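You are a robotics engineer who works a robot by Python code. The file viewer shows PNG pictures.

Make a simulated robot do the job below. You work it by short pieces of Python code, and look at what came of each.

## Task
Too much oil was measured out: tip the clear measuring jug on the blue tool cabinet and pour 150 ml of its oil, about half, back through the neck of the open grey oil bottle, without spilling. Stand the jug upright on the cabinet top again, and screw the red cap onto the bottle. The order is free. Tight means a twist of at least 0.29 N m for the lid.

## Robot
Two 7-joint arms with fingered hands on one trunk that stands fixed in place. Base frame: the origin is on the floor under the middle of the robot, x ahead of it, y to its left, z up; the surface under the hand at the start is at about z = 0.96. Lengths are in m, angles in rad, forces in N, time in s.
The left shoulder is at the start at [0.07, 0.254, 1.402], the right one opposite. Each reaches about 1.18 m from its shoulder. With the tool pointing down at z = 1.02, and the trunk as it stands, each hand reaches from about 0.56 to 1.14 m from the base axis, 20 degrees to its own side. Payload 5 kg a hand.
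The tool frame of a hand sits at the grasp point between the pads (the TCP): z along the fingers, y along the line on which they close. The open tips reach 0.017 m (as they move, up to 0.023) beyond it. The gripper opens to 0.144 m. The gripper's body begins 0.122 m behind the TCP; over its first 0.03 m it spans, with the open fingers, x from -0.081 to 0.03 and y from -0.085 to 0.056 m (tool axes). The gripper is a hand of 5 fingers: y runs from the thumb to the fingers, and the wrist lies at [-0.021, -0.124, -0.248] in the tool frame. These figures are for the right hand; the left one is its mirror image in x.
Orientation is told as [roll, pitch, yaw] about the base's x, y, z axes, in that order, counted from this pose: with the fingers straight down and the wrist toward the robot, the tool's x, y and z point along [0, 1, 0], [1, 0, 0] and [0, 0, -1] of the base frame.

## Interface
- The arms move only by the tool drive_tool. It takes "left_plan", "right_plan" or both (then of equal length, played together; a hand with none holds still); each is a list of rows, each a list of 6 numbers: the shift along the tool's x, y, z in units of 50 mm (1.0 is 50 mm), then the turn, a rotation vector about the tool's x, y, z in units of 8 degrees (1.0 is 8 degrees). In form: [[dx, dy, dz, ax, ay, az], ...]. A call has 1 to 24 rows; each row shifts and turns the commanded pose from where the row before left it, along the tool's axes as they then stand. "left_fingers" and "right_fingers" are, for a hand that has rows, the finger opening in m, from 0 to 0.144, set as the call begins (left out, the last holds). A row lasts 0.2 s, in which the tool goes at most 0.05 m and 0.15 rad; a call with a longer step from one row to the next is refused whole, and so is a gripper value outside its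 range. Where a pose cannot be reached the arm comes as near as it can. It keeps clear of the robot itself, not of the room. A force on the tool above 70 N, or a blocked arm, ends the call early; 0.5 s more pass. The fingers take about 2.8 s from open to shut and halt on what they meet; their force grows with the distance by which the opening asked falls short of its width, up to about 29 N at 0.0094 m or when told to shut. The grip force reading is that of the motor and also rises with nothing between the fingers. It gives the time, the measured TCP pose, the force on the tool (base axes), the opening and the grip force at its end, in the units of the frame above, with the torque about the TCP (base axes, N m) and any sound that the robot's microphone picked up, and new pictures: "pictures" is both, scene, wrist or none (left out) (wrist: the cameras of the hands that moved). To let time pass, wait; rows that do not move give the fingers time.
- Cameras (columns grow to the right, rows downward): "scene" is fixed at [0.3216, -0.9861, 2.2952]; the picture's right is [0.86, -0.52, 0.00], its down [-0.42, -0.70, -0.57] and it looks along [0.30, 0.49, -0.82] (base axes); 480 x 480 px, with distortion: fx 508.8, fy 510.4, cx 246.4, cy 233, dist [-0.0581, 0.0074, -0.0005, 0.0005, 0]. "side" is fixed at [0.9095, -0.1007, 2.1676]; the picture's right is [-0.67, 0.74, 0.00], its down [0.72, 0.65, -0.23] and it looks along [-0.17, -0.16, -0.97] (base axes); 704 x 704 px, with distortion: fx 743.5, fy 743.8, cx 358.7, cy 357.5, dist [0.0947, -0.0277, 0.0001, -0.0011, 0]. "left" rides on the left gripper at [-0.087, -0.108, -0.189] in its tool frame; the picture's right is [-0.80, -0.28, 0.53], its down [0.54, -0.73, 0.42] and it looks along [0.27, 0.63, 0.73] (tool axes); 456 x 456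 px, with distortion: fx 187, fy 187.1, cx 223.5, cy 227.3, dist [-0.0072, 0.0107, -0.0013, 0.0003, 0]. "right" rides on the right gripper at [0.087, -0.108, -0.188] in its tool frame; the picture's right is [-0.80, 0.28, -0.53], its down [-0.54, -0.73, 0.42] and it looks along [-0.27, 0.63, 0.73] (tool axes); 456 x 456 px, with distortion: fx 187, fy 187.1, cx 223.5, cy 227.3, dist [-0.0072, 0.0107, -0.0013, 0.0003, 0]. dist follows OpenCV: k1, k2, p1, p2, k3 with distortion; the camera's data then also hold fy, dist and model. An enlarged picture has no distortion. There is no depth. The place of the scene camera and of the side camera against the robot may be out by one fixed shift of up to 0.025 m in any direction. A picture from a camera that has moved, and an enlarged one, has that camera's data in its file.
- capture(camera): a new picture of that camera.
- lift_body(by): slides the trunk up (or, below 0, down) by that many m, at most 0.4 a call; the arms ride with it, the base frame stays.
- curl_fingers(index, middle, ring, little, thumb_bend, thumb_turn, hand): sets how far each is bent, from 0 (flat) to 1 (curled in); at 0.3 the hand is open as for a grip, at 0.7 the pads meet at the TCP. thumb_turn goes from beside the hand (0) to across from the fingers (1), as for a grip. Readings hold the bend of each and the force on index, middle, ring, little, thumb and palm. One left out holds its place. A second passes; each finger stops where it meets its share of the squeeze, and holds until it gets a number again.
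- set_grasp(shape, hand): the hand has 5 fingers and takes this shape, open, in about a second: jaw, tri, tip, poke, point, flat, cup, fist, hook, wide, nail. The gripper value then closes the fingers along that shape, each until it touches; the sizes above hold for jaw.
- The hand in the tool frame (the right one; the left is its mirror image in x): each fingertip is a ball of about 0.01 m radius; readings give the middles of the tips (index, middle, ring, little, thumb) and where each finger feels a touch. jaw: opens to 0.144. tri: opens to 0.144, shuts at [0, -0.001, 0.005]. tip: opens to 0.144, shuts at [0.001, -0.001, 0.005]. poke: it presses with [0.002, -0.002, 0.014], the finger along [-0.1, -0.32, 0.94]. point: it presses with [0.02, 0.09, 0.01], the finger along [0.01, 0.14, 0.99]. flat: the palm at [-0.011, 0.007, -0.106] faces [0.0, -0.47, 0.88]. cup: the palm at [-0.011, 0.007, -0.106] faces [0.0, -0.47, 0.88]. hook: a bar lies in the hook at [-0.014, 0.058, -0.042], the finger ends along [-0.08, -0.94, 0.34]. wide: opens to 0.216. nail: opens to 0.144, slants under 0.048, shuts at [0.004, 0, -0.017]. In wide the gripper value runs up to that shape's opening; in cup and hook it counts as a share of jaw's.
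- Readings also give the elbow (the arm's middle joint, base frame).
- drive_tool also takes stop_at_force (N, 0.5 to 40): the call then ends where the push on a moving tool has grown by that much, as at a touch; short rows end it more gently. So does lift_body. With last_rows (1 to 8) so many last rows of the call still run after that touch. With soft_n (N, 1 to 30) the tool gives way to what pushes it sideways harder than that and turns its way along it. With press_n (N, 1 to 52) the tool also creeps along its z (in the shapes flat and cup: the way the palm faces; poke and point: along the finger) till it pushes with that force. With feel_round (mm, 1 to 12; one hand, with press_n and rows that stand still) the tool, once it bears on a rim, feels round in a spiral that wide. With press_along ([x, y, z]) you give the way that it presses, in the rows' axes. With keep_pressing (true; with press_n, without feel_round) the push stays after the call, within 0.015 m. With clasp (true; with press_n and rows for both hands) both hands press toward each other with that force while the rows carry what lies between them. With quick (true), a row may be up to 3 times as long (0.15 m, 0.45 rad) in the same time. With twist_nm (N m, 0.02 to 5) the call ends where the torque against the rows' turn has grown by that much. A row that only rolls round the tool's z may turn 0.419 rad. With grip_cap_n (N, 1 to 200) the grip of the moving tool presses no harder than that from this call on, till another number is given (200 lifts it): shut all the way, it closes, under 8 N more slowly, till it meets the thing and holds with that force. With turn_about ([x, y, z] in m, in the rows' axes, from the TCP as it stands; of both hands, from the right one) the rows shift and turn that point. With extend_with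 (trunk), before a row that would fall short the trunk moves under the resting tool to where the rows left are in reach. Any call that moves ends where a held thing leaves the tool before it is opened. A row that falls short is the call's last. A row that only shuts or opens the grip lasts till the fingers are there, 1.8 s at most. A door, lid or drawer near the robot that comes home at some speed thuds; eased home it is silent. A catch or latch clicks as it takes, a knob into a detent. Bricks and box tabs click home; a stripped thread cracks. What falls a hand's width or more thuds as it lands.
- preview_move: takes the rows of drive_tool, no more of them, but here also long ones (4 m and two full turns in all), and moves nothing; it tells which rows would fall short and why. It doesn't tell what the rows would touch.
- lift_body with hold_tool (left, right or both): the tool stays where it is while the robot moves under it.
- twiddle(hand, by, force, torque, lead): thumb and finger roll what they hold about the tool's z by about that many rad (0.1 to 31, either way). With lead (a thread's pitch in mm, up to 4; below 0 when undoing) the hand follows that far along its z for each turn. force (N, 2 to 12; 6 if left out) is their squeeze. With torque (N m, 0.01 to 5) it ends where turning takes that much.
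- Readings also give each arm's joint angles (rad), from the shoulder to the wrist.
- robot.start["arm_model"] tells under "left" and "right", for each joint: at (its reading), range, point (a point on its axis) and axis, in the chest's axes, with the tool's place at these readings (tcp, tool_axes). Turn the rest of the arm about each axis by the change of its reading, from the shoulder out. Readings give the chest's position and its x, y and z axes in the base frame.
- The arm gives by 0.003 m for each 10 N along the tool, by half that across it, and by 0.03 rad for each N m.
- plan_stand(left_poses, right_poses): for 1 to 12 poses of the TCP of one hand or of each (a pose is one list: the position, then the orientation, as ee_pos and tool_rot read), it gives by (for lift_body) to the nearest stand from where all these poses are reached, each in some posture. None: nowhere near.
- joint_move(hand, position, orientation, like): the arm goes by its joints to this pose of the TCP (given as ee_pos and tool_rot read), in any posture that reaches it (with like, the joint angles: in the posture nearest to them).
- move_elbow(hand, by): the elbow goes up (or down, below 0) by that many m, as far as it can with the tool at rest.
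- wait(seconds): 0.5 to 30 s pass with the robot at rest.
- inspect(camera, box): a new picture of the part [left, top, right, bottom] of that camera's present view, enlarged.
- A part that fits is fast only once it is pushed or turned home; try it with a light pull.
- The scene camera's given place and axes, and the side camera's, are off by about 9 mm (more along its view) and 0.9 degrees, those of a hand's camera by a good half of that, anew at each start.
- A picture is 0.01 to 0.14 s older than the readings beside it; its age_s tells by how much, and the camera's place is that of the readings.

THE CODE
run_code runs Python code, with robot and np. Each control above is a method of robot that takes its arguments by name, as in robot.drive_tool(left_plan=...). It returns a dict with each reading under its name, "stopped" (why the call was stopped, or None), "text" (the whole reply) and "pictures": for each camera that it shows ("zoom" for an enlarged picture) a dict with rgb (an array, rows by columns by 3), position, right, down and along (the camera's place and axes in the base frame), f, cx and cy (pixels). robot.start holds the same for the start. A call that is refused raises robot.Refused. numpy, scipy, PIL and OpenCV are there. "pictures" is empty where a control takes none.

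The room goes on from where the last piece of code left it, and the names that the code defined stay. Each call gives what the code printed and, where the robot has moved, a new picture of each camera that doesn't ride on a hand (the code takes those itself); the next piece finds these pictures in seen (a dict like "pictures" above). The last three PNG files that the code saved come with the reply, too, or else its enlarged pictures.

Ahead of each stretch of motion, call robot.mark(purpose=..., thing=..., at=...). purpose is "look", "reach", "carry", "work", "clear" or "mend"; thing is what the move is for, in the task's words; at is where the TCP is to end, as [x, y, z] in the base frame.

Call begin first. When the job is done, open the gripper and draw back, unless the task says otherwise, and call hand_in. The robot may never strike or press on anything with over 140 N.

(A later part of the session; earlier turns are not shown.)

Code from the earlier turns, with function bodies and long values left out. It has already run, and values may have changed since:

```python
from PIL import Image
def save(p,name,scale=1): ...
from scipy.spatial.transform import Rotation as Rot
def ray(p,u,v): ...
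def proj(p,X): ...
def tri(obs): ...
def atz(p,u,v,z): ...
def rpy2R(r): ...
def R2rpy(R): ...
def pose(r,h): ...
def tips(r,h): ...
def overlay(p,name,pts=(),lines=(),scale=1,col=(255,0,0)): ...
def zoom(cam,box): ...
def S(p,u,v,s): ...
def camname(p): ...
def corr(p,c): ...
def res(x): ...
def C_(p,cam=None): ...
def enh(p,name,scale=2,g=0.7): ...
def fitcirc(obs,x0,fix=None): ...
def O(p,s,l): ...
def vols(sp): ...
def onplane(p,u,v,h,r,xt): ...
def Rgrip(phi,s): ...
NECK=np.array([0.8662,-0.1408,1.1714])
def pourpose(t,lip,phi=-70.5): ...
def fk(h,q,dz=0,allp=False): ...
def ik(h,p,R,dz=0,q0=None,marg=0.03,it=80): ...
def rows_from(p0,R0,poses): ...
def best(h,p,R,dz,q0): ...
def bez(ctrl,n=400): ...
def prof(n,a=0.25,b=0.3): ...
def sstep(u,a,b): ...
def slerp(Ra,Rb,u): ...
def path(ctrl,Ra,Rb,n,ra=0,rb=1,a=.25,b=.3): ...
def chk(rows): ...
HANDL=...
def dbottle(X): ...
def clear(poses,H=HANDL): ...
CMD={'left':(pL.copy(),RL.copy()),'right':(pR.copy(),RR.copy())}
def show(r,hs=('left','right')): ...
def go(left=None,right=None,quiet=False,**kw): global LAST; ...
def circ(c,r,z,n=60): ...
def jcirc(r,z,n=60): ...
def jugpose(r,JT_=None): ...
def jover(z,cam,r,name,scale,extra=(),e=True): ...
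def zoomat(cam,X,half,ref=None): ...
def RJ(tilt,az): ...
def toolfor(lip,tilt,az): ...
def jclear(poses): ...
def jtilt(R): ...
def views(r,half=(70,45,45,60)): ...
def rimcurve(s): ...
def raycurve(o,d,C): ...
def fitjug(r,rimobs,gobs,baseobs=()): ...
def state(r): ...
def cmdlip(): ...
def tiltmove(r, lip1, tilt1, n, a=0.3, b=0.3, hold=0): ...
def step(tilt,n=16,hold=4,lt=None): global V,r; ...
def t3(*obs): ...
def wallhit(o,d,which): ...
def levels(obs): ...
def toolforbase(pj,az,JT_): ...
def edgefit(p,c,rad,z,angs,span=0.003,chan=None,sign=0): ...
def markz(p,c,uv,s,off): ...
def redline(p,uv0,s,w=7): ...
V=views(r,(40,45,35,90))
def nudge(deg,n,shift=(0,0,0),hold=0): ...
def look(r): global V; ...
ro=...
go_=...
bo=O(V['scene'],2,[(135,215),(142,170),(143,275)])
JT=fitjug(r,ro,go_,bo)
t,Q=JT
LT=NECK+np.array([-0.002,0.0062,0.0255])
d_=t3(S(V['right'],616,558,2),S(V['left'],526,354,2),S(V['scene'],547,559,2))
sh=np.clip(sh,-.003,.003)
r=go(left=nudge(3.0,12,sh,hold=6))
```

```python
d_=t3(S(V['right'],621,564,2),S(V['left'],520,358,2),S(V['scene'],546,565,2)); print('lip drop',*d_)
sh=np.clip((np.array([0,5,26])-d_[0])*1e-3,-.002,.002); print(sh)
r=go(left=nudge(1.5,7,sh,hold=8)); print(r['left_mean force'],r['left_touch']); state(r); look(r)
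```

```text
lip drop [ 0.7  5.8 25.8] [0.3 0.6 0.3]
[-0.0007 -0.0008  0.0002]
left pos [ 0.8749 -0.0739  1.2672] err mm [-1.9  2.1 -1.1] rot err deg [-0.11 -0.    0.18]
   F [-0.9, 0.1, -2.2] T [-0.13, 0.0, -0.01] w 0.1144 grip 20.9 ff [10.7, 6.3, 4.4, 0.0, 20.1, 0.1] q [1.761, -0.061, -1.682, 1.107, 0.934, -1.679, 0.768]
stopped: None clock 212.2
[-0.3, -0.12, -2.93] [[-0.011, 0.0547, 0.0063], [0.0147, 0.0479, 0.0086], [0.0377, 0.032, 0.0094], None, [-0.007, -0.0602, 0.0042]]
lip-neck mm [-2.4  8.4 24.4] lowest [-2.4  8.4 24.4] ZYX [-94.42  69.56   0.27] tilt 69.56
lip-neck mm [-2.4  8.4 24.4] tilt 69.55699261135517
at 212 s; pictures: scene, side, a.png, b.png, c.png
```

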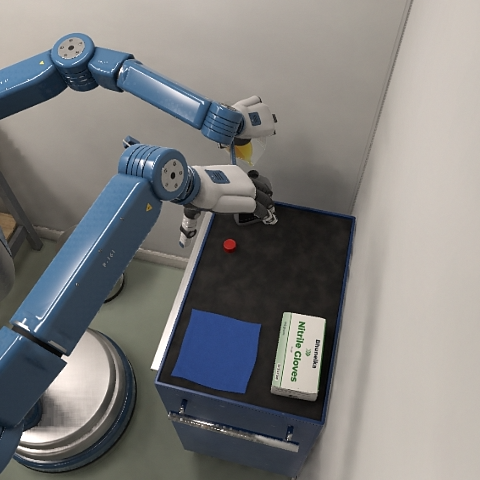

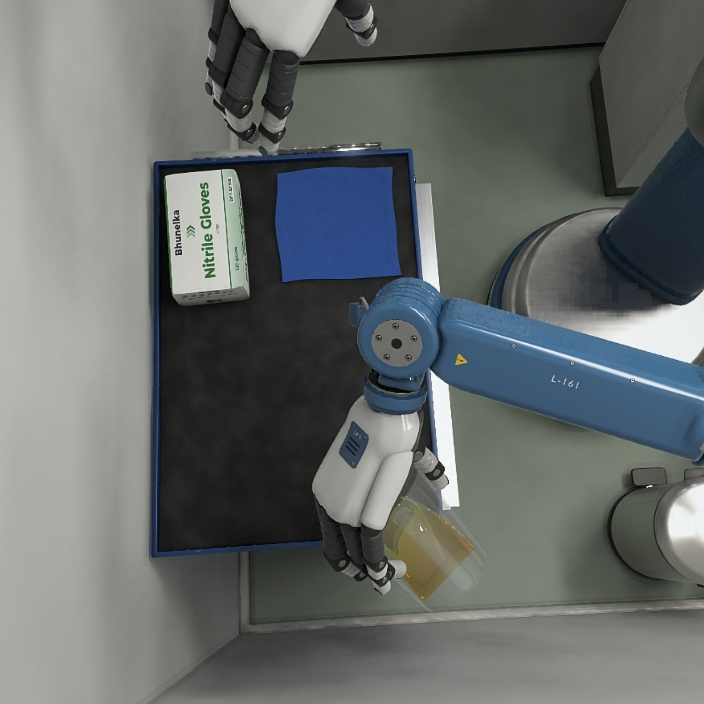

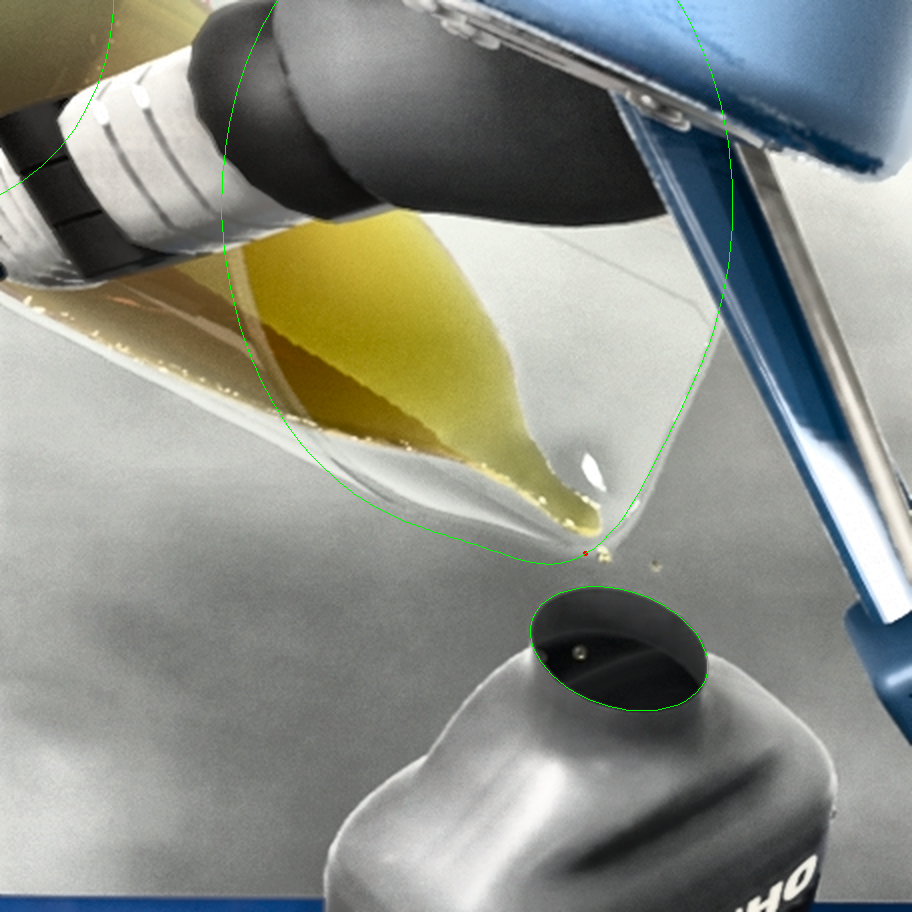

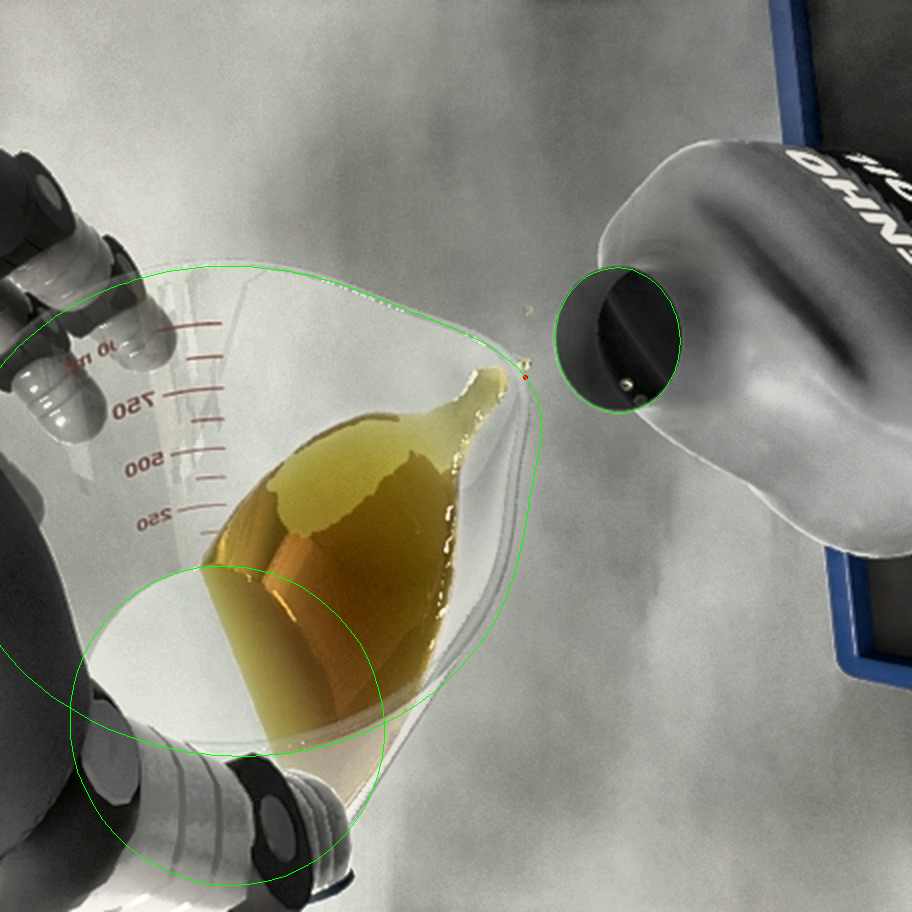

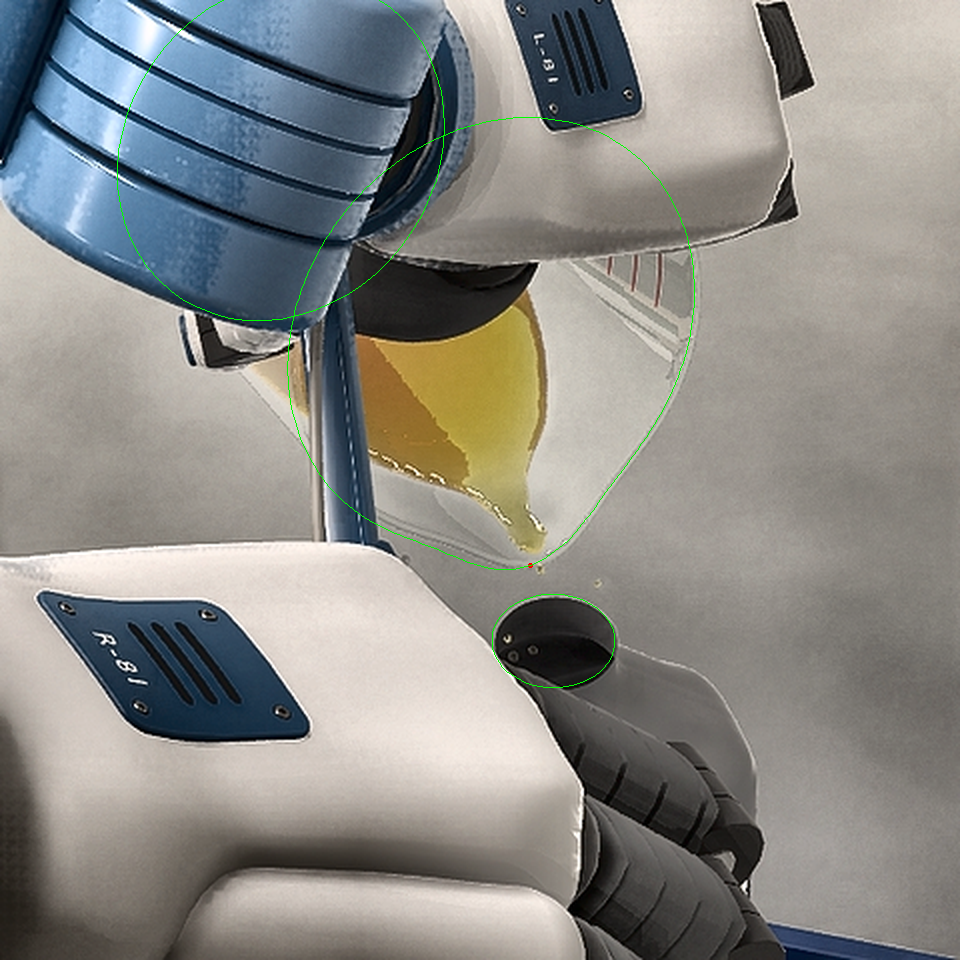

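```python
d_=t3(S(V['right'],604,555,2),S(V['left'],523,365,2),S(V['scene'],541,568,2)); print('lip drop',*d_)
sh=np.clip((np.array([0,4.5,25.5])-d_[0])*1e-3,-.002,.002); print(sh)
Lref=robot.capture(camera='left')['pictures']['left']; cz=proj(C_(Lref,'left'),jugpose(r)[0]+jugpose(r)[1]@[0.02,0.03,0.03])[0]; boxL=[cz[0]-38,cz[1]-38,cz[0]+38,cz[1]+38]
Hb=zoom('left',boxL)
r=go(left=nudge(0.85,5,sh,hold=3),quiet=True); state(r)
Vs=zoomat('right',NECK+[0,0.02,0.025],35)
wa=robot.wait(seconds=7); wb=robot.wait(seconds=12); r=wb
print(wa['left_mean force'],wb['left_mean force'],r['left_finger forces']); state(r)
Ha=zoom('left',boxL); Ve=zoomat('right',NECK+[0,0.02,0.025],35)
Image.fromarray(np.hstack([np.asarray(x['rgb']).astype(np.uint8) for x in (Vs,Ve)])).resize((1368,684),Image.LANCZOS).save('a.png'); save(Hb,'b.png',2); save(Ha,'c.png',2)
```

```text
lip drop [-1.1  5.4 25.9] [0.1 0.3 0.3]
[ 0.0011 -0.0009 -0.0004]
lip-neck mm [-1.4  7.2 25.3] lowest [-1.4  7.2 25.3] ZYX [-94.9   70.36  -0.15] tilt 70.36
[-0.01, -0.01, -2.98] [0.06, -0.02, -2.9] [10.7, 6.3, 4.3, 0.0, 20.1, 0.1]
lip-neck mm [-1.4  7.2 25.4] lowest [-1.4  7.2 25.4] ZYX [-94.9   70.36  -0.15] tilt 70.36
at 233 s; pictures: scene, side, a.png, b.png, c.png
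```

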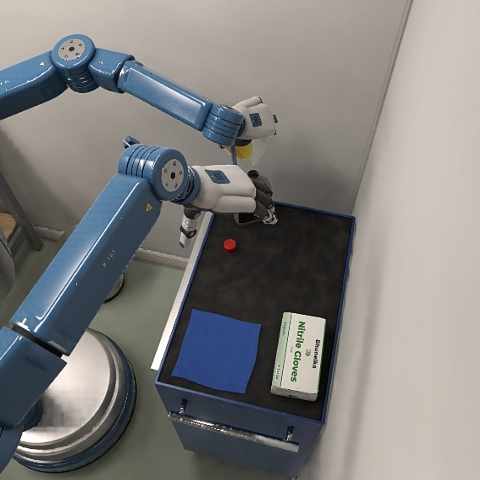

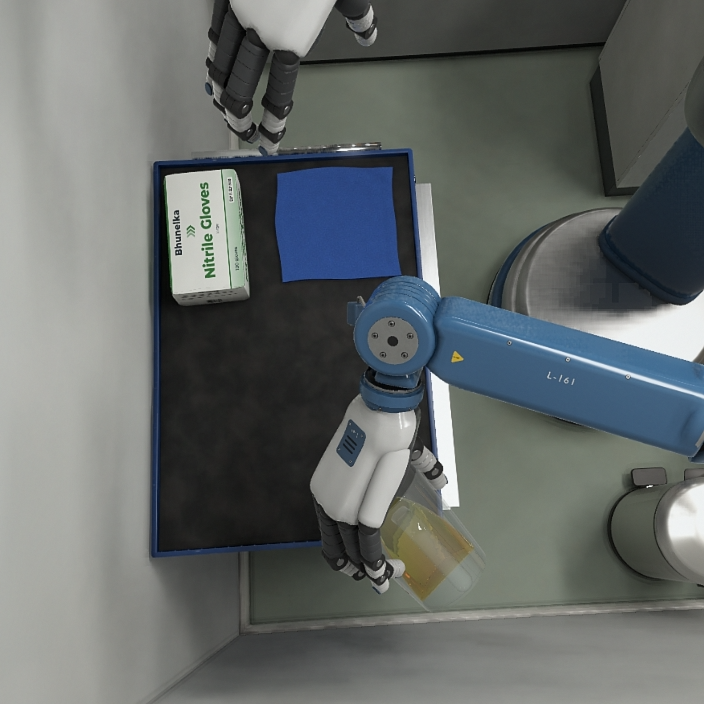

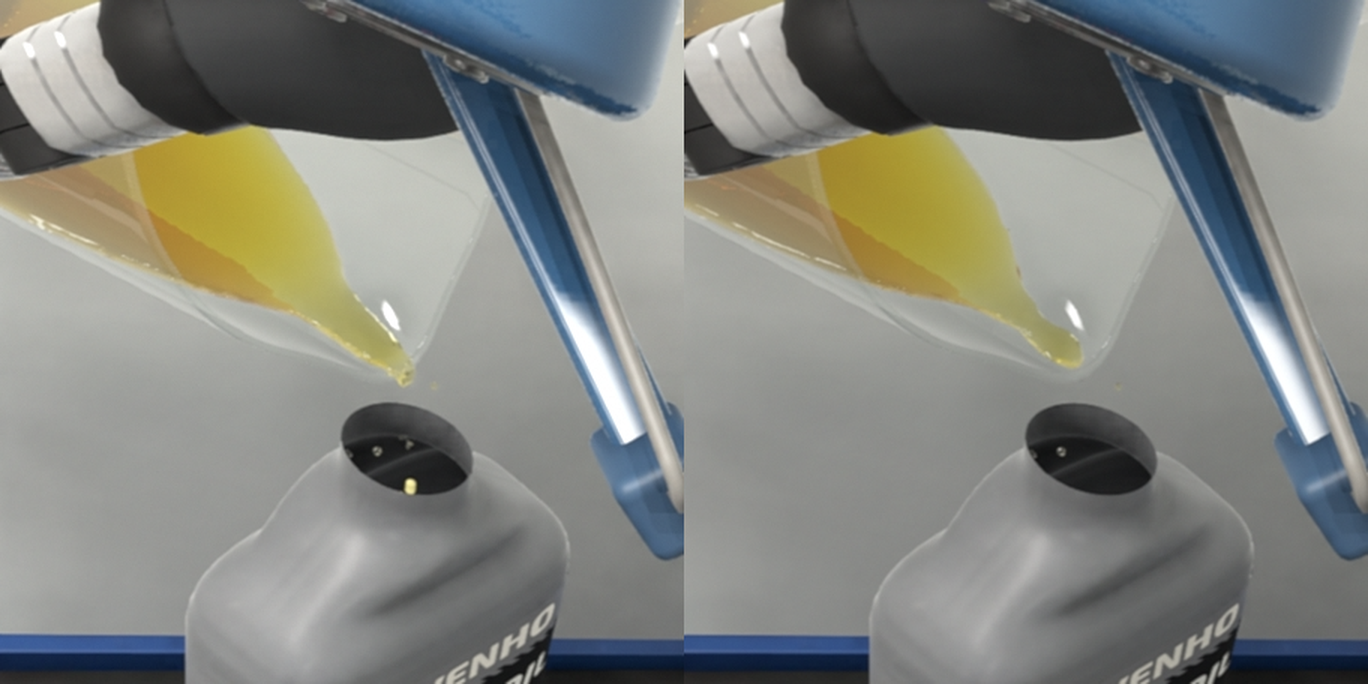

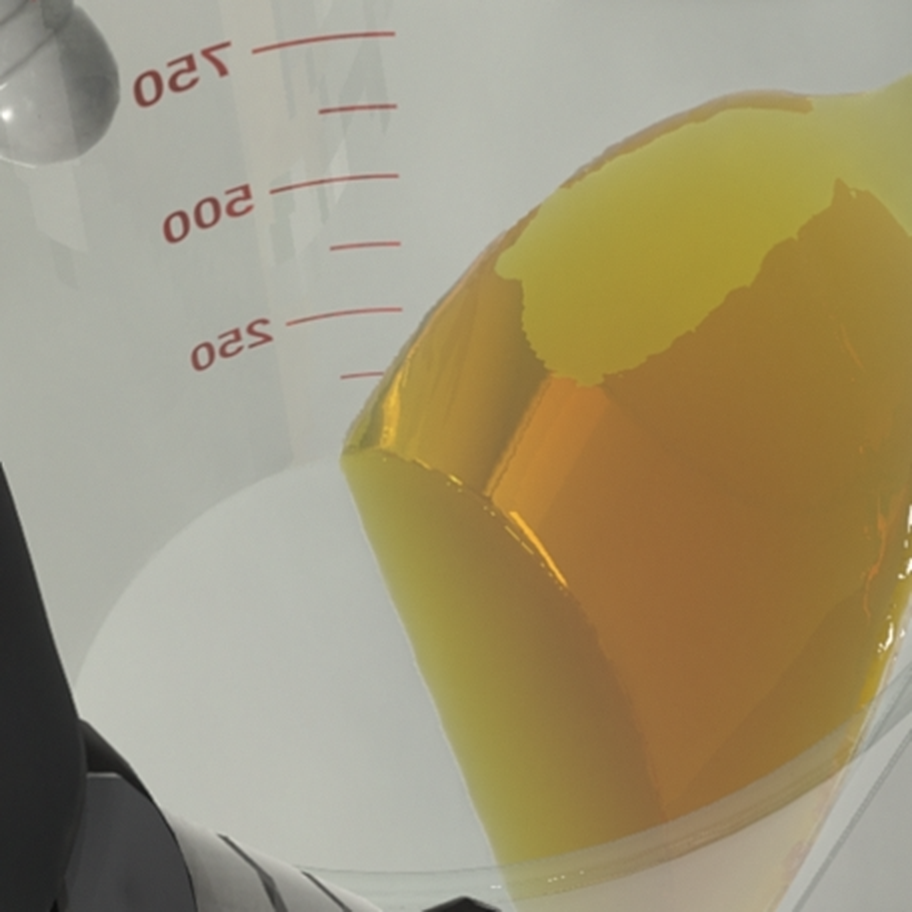

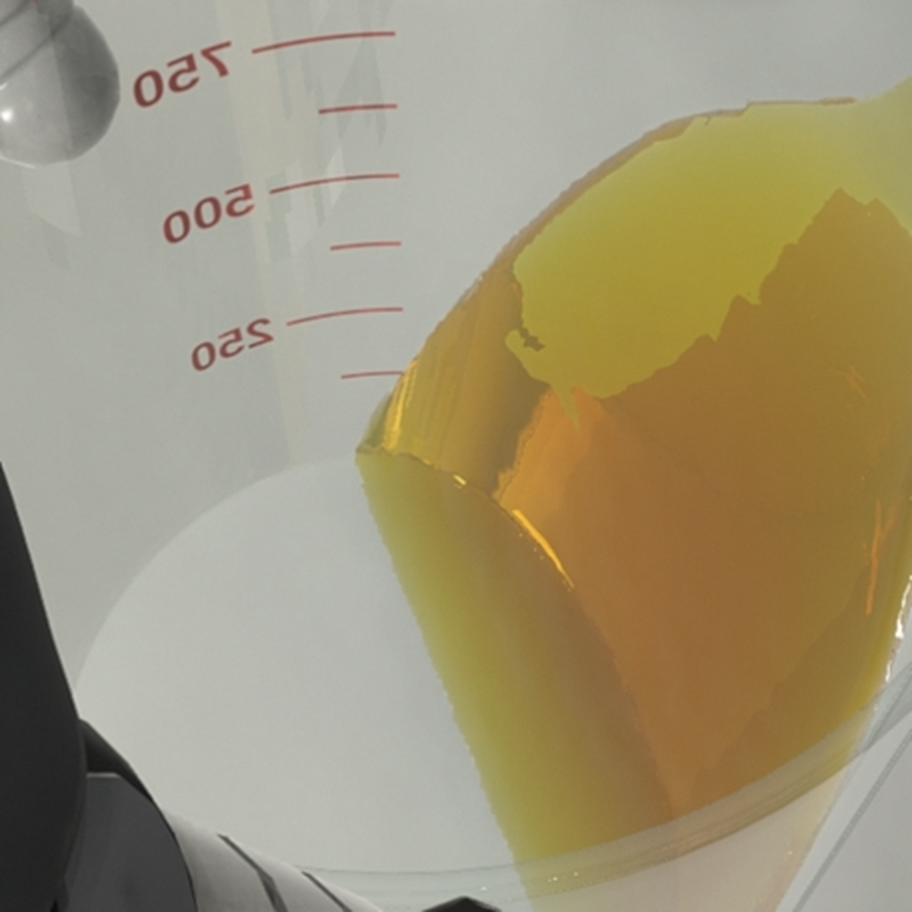

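```python
t,Q=JT; gp=np.array([-0.005,0,0.11]); Q2=Q@Rot.from_euler('y',-1.8,degrees=True).as_matrix(); JT=(t+Q@gp-Q2@gp,Q2); state(r)
p0,R0_=CMD['left']
mvA=tiltmove(r,NECK+np.array([-0.001,0.005,0.048]),42,8,a=.35,b=.3)
JGOAL=np.array([0.958,-0.368,0.96])
Ph,Rh=toolforbase(JGOAL+[0,0,0.035],-70.5,JT); print(Ph,R2rpy(Rh))
pa,Ra=mvA[-1]
mvB=path([pa,[0.882,-0.05,1.39],[0.915,-0.21,1.38],[0.953,-0.36,1.36],Ph],Ra,Rh,24,0.0,0.7,a=.2,b=.35)
print(chk(rows_from(p0,R0_,mvA)),chk(rows_from(pa,Ra,mvB))); print(jclear(mvA)); print(jclear(mvB)); print(clear(mvB))
print(robot.preview_move(left_plan=rows_from(p0,R0_,mvA[3::4]+mvB[1::2]+[(Ph-[0,0,0.04],Rh)]))['text'])
```

```text
lip-neck mm [-1.5  5.3 27.2] lowest [-1.5  5.3 27.2] ZYX [-94.89  68.56  -0.14] tilt 68.56
[ 0.959  -0.3515  1.1058] [-0.5229 -0.0185  0.3029]
(8, np.float64(0.0055), np.float64(0.085)) (24, np.float64(0.0307), np.float64(0.104))
[0.028 0.03  0.032 0.035 0.037 0.038 0.037 0.037]
[0.039 0.046 0.055 0.064 0.064 0.052 0.054 0.062 0.075 0.077 0.081 0.087 0.082 0.079 0.081 0.082 0.087 0.091 0.092 0.093 0.093 0.093 0.093 0.093]
[0.11  0.118 0.131 0.147 0.158 0.164 0.168 0.17  0.173 0.177 0.182 0.18  0.166 0.153 0.143 0.129 0.111 0.096 0.084 0.075 0.067 0.061 0.058 0.057]
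every row is in reach
left fingertips at the last pose, as now bent (base frame): [[1.02, -0.345, 1.067], [1.008, -0.324, 1.051], [0.983, -0.307, 1.04], [0.997, -0.273, 1.051], [0.896, -0.378, 1.064]]
at 233 s; pictures: scene, side
```

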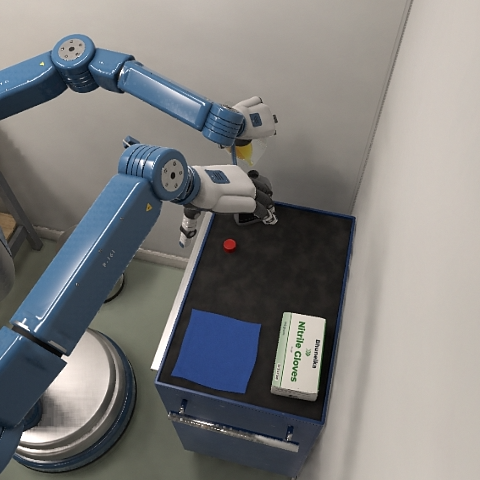

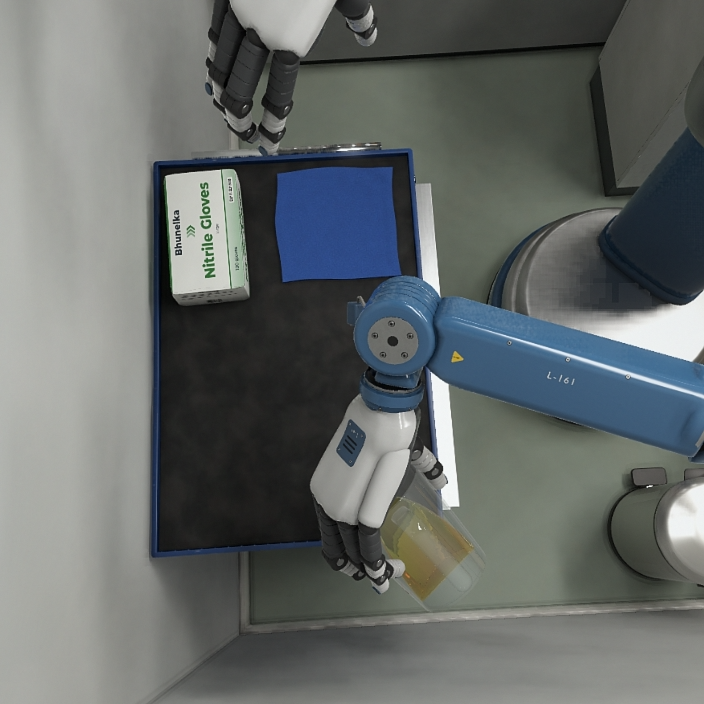

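```python
r=go(left=mvA); assert not r['stopped']
robot.mark(purpose='carry',thing='clear measuring jug',at=[float(x) for x in Ph-[0,0,0.035]])
r=go(left=mvB); print(r['left_touch'])
pj,Rj=jugpose(r); cj=pj+Rj@[0.005,0,0.08]
m1=zoomat('side',cj,66); m2=zoomat('scene',cj,40); m3=zoomat('right',cj,35)
jover(m1,'side',r,'a.png',1.3); jover(m2,'scene',r,'b.png',2); jover(m3,'right',r,'c.png',2)
```

```text
left pos [ 0.8793 -0.0534  1.2533] err mm [-1.4 -0.2 -2.1] rot err deg [-0.33  0.3   0.11]
   F [-0.9, 0.0, -2.8] T [-0.11, 0.0, -0.03] w 0.1144 grip 20.7 ff [11.0, 6.3, 4.6, 0.1, 20.3, 0.0] q [1.66, 0.194, -1.478, 1.319, 0.995, -1.491, 0.922]
stopped: None clock 235.1
left pos [ 0.9573 -0.3506  1.1055] err mm [-1.7  0.9 -0.3] rot err deg [0.09 0.06 0.01]
   F [-0.4, 0.1, -2.8] T [0.03, -0.01, 0.02] w 0.1142 grip 21.1 ff [10.7, 6.5, 5.2, 0.0, 20.0, 0.1] q [1.454, -0.312, -1.574, 0.618, 0.86, -0.892, 1.656]
stopped: None clock 241.0
[[-0.0108, 0.0543, 0.0059], [0.0155, 0.0481, 0.0094], [0.0384, 0.0327, 0.0091], None, [-0.0061, -0.0601, 0.0044]]
at 241 s; pictures: scene, side, a.png, b.png, c.png
```

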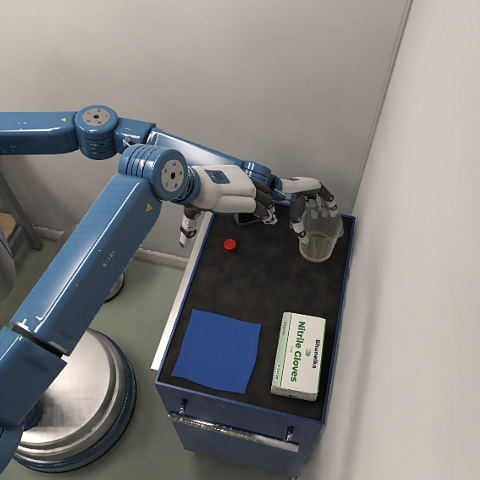

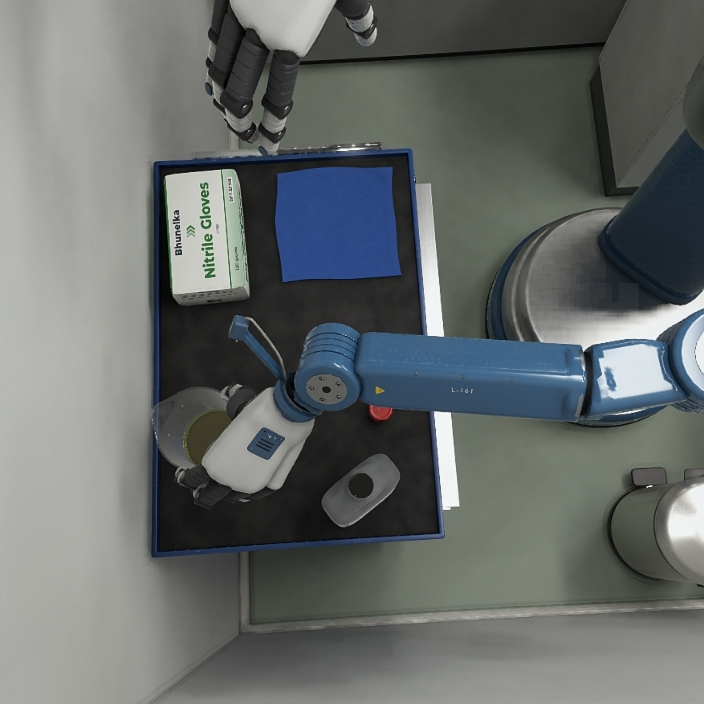

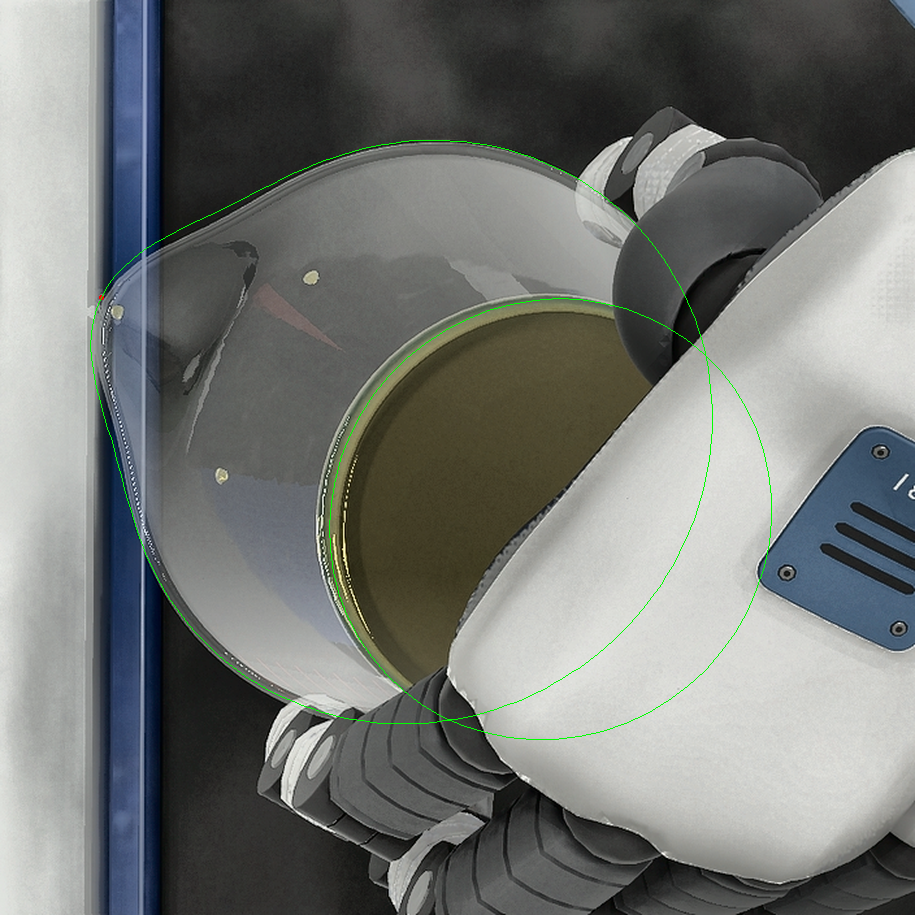

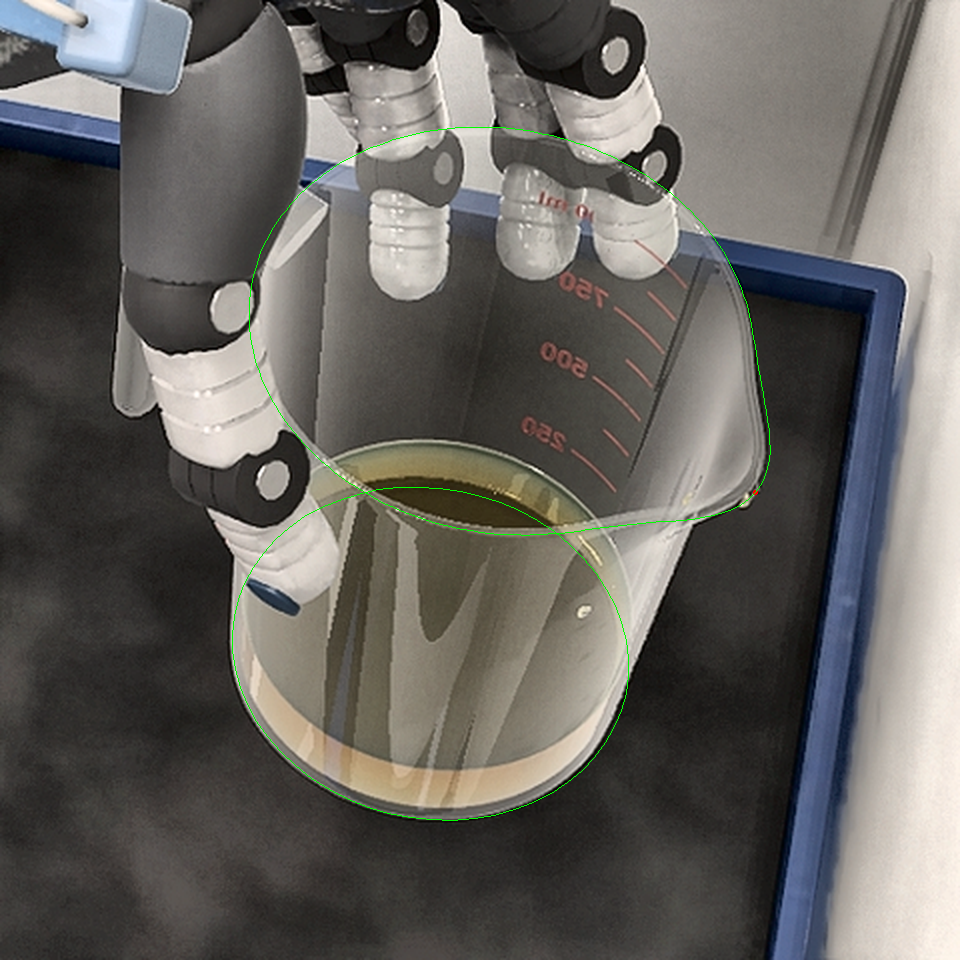

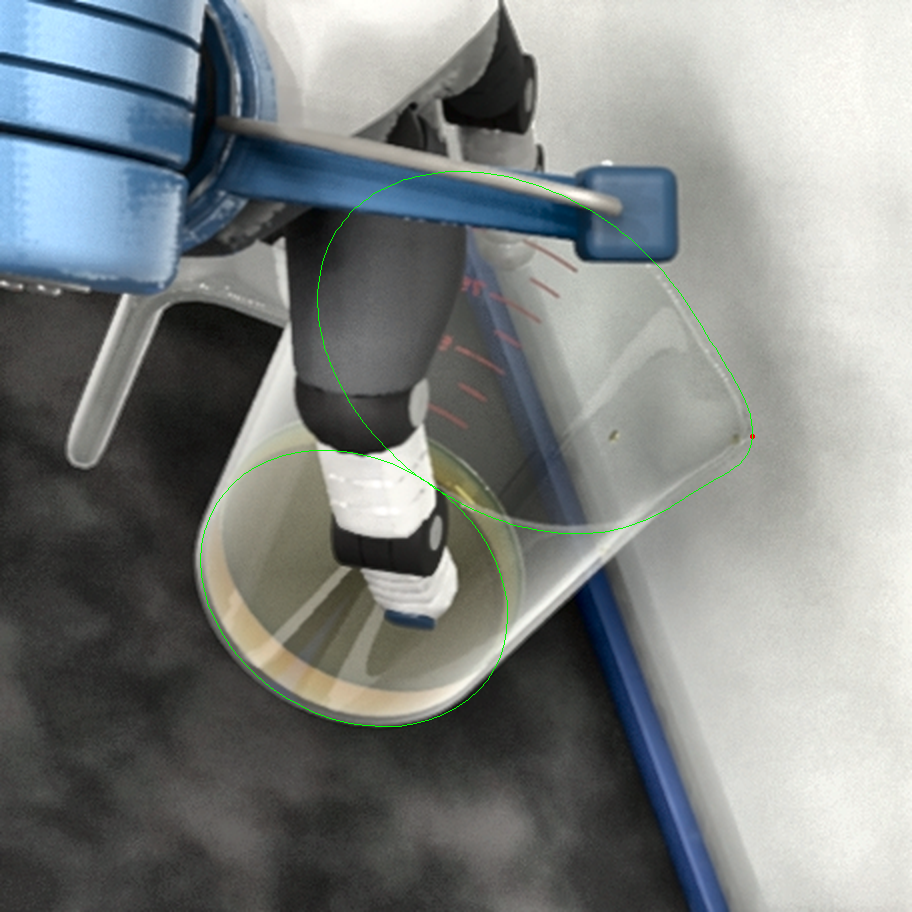

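```python
pc,Rc=CMD['left']
mv=[(pc-[0,0,d],Rc) for d in (0.004,0.009,0.014,0.019,0.024,0.028,0.031,0.033,0.035,0.037,0.039,0.041,0.043)]
r=go(left=mv,stop_at_force=3.0); print(jugpose(r)[0])
assert r['stopped'] and jugpose(r)[0][2]<0.9635
robot.mark(purpose='clear',thing='clear measuring jug',at=[float(x) for x in CMD['left'][0]+[0,0,0.1]])
r=go(left=[CMD['left']]*4,left_fingers=0.144); print(r['left_fingertips'],r['left_bend'])
j1m=zoom('side',[145,367,270,492]); j2m=zoom('scene',[284,197,358,271])
save(j1m,'a.png',1.5); save(j2m,'b.png',2)
```

```text
left pos [ 0.9581 -0.3507  1.0745] err mm [0. 0. 0.] rot err deg [0. 0. 0.]
   F [0.0, -0.1, -2.6] T [0.02, -0.08, 0.04] w 0.1142 grip 21.1 ff [10.8, 6.5, 4.9, 0.0, 20.2, 0.1] q [1.408, -0.332, -1.576, 0.572, 0.827, -0.853, 1.655]
stopped: stopped in row 10 (left hand): the force on the tool changed by as much as was asked; the commanded pose now lies on the row's line, as far along as the tool got clock 243.5
[ 0.9568 -0.3671  0.9637]
Traceback (most recent call last):
  File "code65", line 5, in <module>
    assert r['stopped'] and jugpose(r)[0][2]<0.9635
           ^^^^^^^^^^^^^^^^^^^^^^^^^^^^^^^^^^^^^^^^
AssertionError
at 244 s; pictures: scene, side
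```

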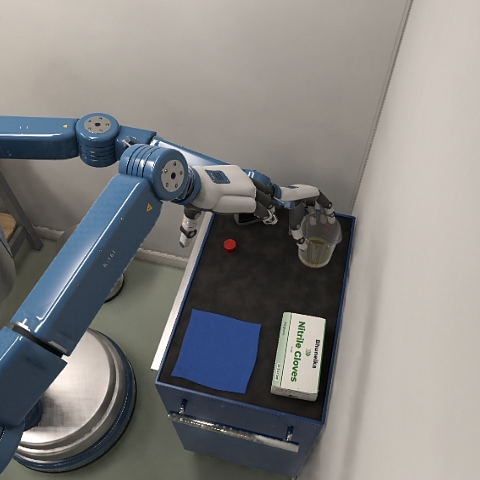

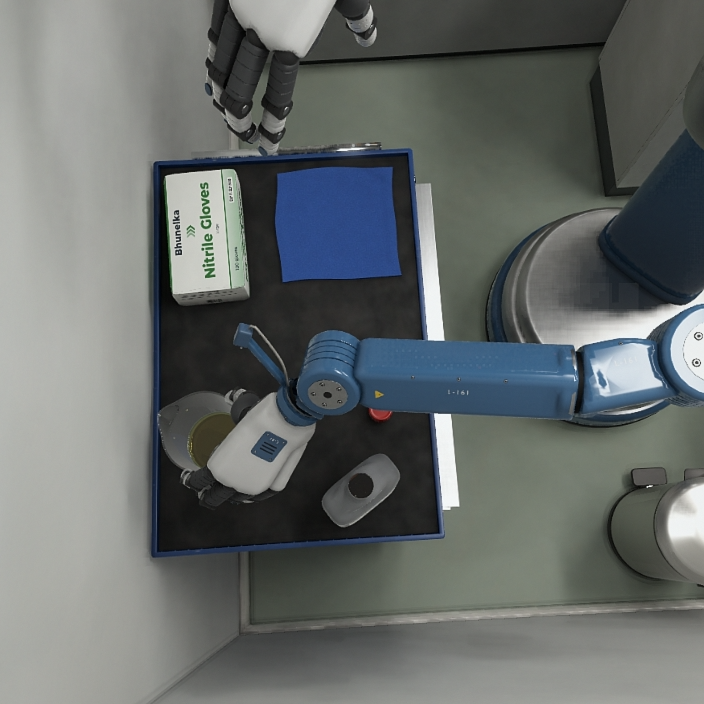

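```python
pc,Rc=CMD['left']
r=go(left=[(pc-[0,0,0.001],Rc),(pc-[0,0,0.002],Rc)]+[(pc-[0,0,0.002],Rc)]*3); print(r['left_mean force'],jugpose(r)[0])
q=zoomat('scene',jugpose(r)[0]+[0,0,0.06],40); jover(q,'scene',r,'a.png',2)
```

```text
left pos [ 0.9577 -0.351   1.0742] err mm [-0.4 -0.3  1.7] rot err deg [-0.02 -0.13 -0.  ]
   F [0.1, 1.2, 2.2] T [0.05, -0.02, 0.02] w 0.1142 grip 20.5 ff [10.8, 6.5, 4.7, 0.0, 19.8, 0.1] q [1.407, -0.333, -1.576, 0.567, 0.827, -0.852, 1.655]
stopped: None clock 244.6
[0.27, -0.42, 2.61] [ 0.9566 -0.3674  0.9634]
at 245 s; pictures: scene, side, a.png
```

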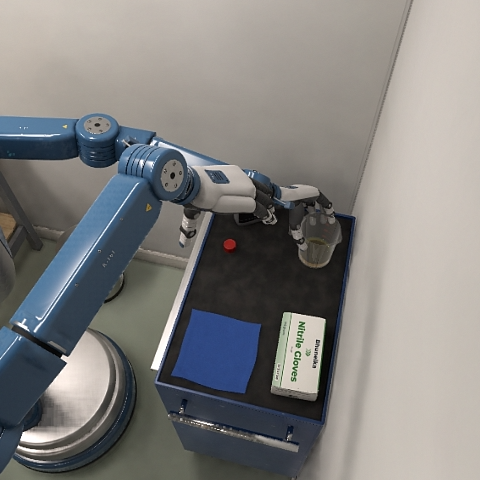

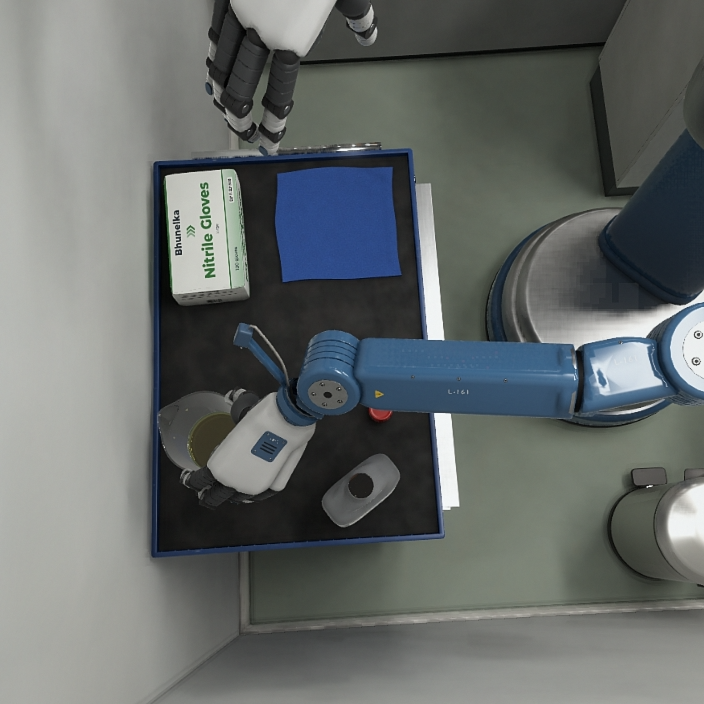

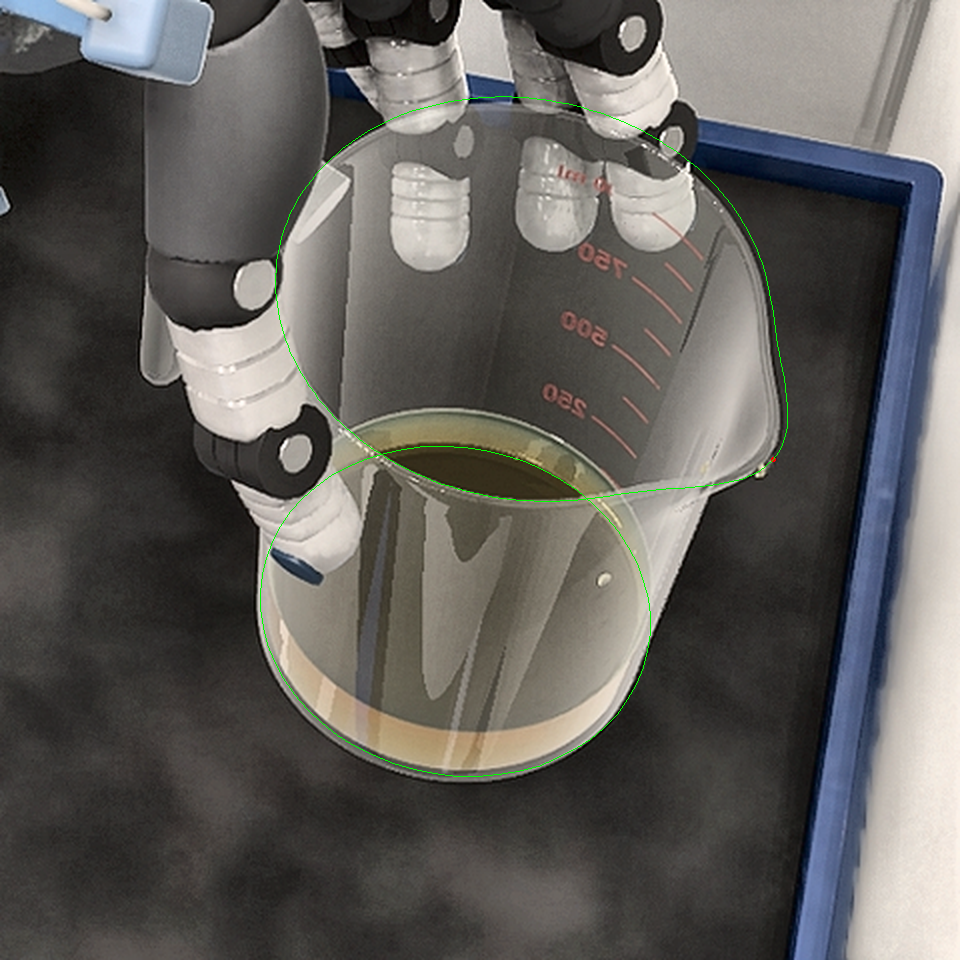

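```python
robot.mark(purpose='clear',thing='clear measuring jug',at=[float(x) for x in CMD['left'][0]+[0,0,0.1]])
pc,Rc=CMD['left']
r=go(left=[(pc+[0,0,0.001],Rc)]*5,left_fingers=0.144); print(r['left_fingertips'],r['left_bend'],r['left_shape'])
JF=jugpose(r)[0][:2]
CAP=np.array([0.7423,-0.2072,0.981])
def Rdown(yaw): return rpy2R([0,0,np.radians(yaw)])
HANDR=HANDL*np.array([-1,1,1,1]); HANDR[:4,1]-=0.037; HANDR[4,1]+=0.037; HANDR[5,1]+=0.015; HANDR[:5,2]+=0.008
HANDR=np.vstack([HANDR,[[0.012,0.045,-0.1,.02],[0.012,0.055,-0.05,.013],[-0.016,0.065,-0.05,.013],[-.04,.05,-.1,.02]]])
BAZ=-9.3
Rb=Rgrip(BAZ-90,80); Pb=np.r_[NECK[:2],1.068]-0.004*Rb[:,2]
pl,Rl=CMD['left']
lp_=path([pl,pl+[0.0,0.005,0.30],[0.91,-0.22,1.36],[0.885,-0.02,1.40],[0.885,-0.03,1.12],Pb-0.05*Rb[:,2]+[0,0,0.015]],Rl,Rb,24,0.2,0.85,a=.2,b=.25)
Rc_=Rdown(-20); Pc=np.r_[CAP[:2],0.9845]+0.0035*Rc_[:,0]
pr,Rr=CMD['right']
rp_=[(pr,Rr)]*6+path([pr,[0.64,-0.38,1.42],[0.73,-0.23,1.30],Pc+[0,0,0.07]],Rr,Rc_,18,0,1,a=.3,b=.35)
print(chk(rows_from(pl,Rl,lp_)),chk(rows_from(pr,Rr,rp_)))
print(clear(lp_)); print(clear(rp_+[(Pc,Rc_)],HANDR))
def djug(X): return np.hypot(np.maximum(np.hypot(*(X[:,:2]-JF).T)-0.0595,0),np.maximum(X[:,2]-1.104,0))
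print(np.round([(djug(p+HANDL[:,:3]@R.T)-HANDL[:,3]).min() for p,R in lp_],3))
ELB=np.array([0.52,0.15,1.33])
def armpts(p,R):
    w=p+R@[.021,-.124,-.248]; return np.vstack([np.c_[p+HANDL[:,:3]@R.T,HANDL[:,3]],[np.r_[w+(ELB-w)*u,0.055] for u in np.linspace(0,1,8)]])
def gap(a,b):
    A=armpts(*a); B=b[0]+HANDR[:,:3]@b[1].T
    return (np.linalg.norm(A[:,None,:3]-B[None],axis=2)-A[:,3:4]-HANDR[None,:,3]).min()
print(np.round([gap(a,b) for a,b in zip(lp_+[(Pb,Rb)],rp_+[(Pc,Rc_)])],3))
print(robot.preview_move(left_plan=rows_from(pl,Rl,lp_[1::2]+[(Pb,Rb)]),right_plan=rows_from(pr,Rr,rp_[1::2]+[(Pc,Rc_)]))['text'])
```

```text
left pos [ 0.9585 -0.3508  1.074 ] err mm [ 0.4 -0.1  0.5] rot err deg [-0.02 -0.13 -0.  ]
   F [0.3, -0.3, 0.1] T [0.01, -0.03, -0.01] w 0.1357 grip 0.0 ff [0.0, 0.0, 0.0, 0.0, 0.1, 0.1] q [1.407, -0.333, -1.574, 0.564, 0.829, -0.85, 1.651]
stopped: None clock 246.1
[[-0.0082, 0.0808, 0.0056], [0.0148, 0.0822, 0.0045], [0.0394, 0.0543, 0.0011], [0.0607, 0.0775, -0.025], [-0.001, -0.0833, 0.0027]] [0.31, 0.3, 0.45, 0.32, 0.34, 0.97] jaw
(24, np.float64(0.0355), np.float64(0.122)) (24, np.float64(0.0427), np.float64(0.029))
[0.046 0.049 0.056 0.071 0.088 0.111 0.129 0.141 0.149 0.155 0.155 0.148 0.137 0.124 0.107 0.089 0.073 0.057 0.044 0.036 0.029 0.022 0.018 0.016]
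[0.437 0.437 0.437 0.437 0.437 0.437 0.433 0.422 0.403 0.375 0.34  0.298 0.257 0.215 0.174 0.135 0.1   0.069 0.053 0.047 0.04  0.037 0.035 0.034
 0.028]
[0.007 0.007 0.007 0.02  0.049 0.082 0.114 0.145 0.172 0.196 0.216 0.231 0.241 0.246 0.247 0.244 0.238 0.231 0.224 0.216 0.207 0.198 0.191 0.189]
[0.229 0.223 0.213 0.2   0.189 0.182 0.176 0.169 0.169 0.181 0.192 0.174 0.168 0.168 0.17  0.17  0.168 0.161 0.152 0.141 0.13  0.12  0.112 0.109
 0.051]
right hand would fall short: row 13 (row 13: joint 1, 2 at its end (1 is at the shoulder); short by 0.047 m and 0.0 rad; another posture of the arm reaches the last pose; with extend_with the robot looks for a place from which the rows are in reach)
left fingertips at the last pose, as now bent (base frame): [[0.945, -0.157, 1.074], [0.947, -0.153, 1.05], [0.926, -0.141, 1.027], [0.95, -0.114, 1.01], [0.784, -0.127, 1.065]]
right fingertips at the last pose, as now bent (base frame): [[0.821, -0.221, 0.981], [0.814, -0.245, 0.98], [0.807, -0.267, 0.986], [0.796, -0.287, 1.013], [0.664, -0.174, 0.982]]
at 246 s; pictures: scene, side
```

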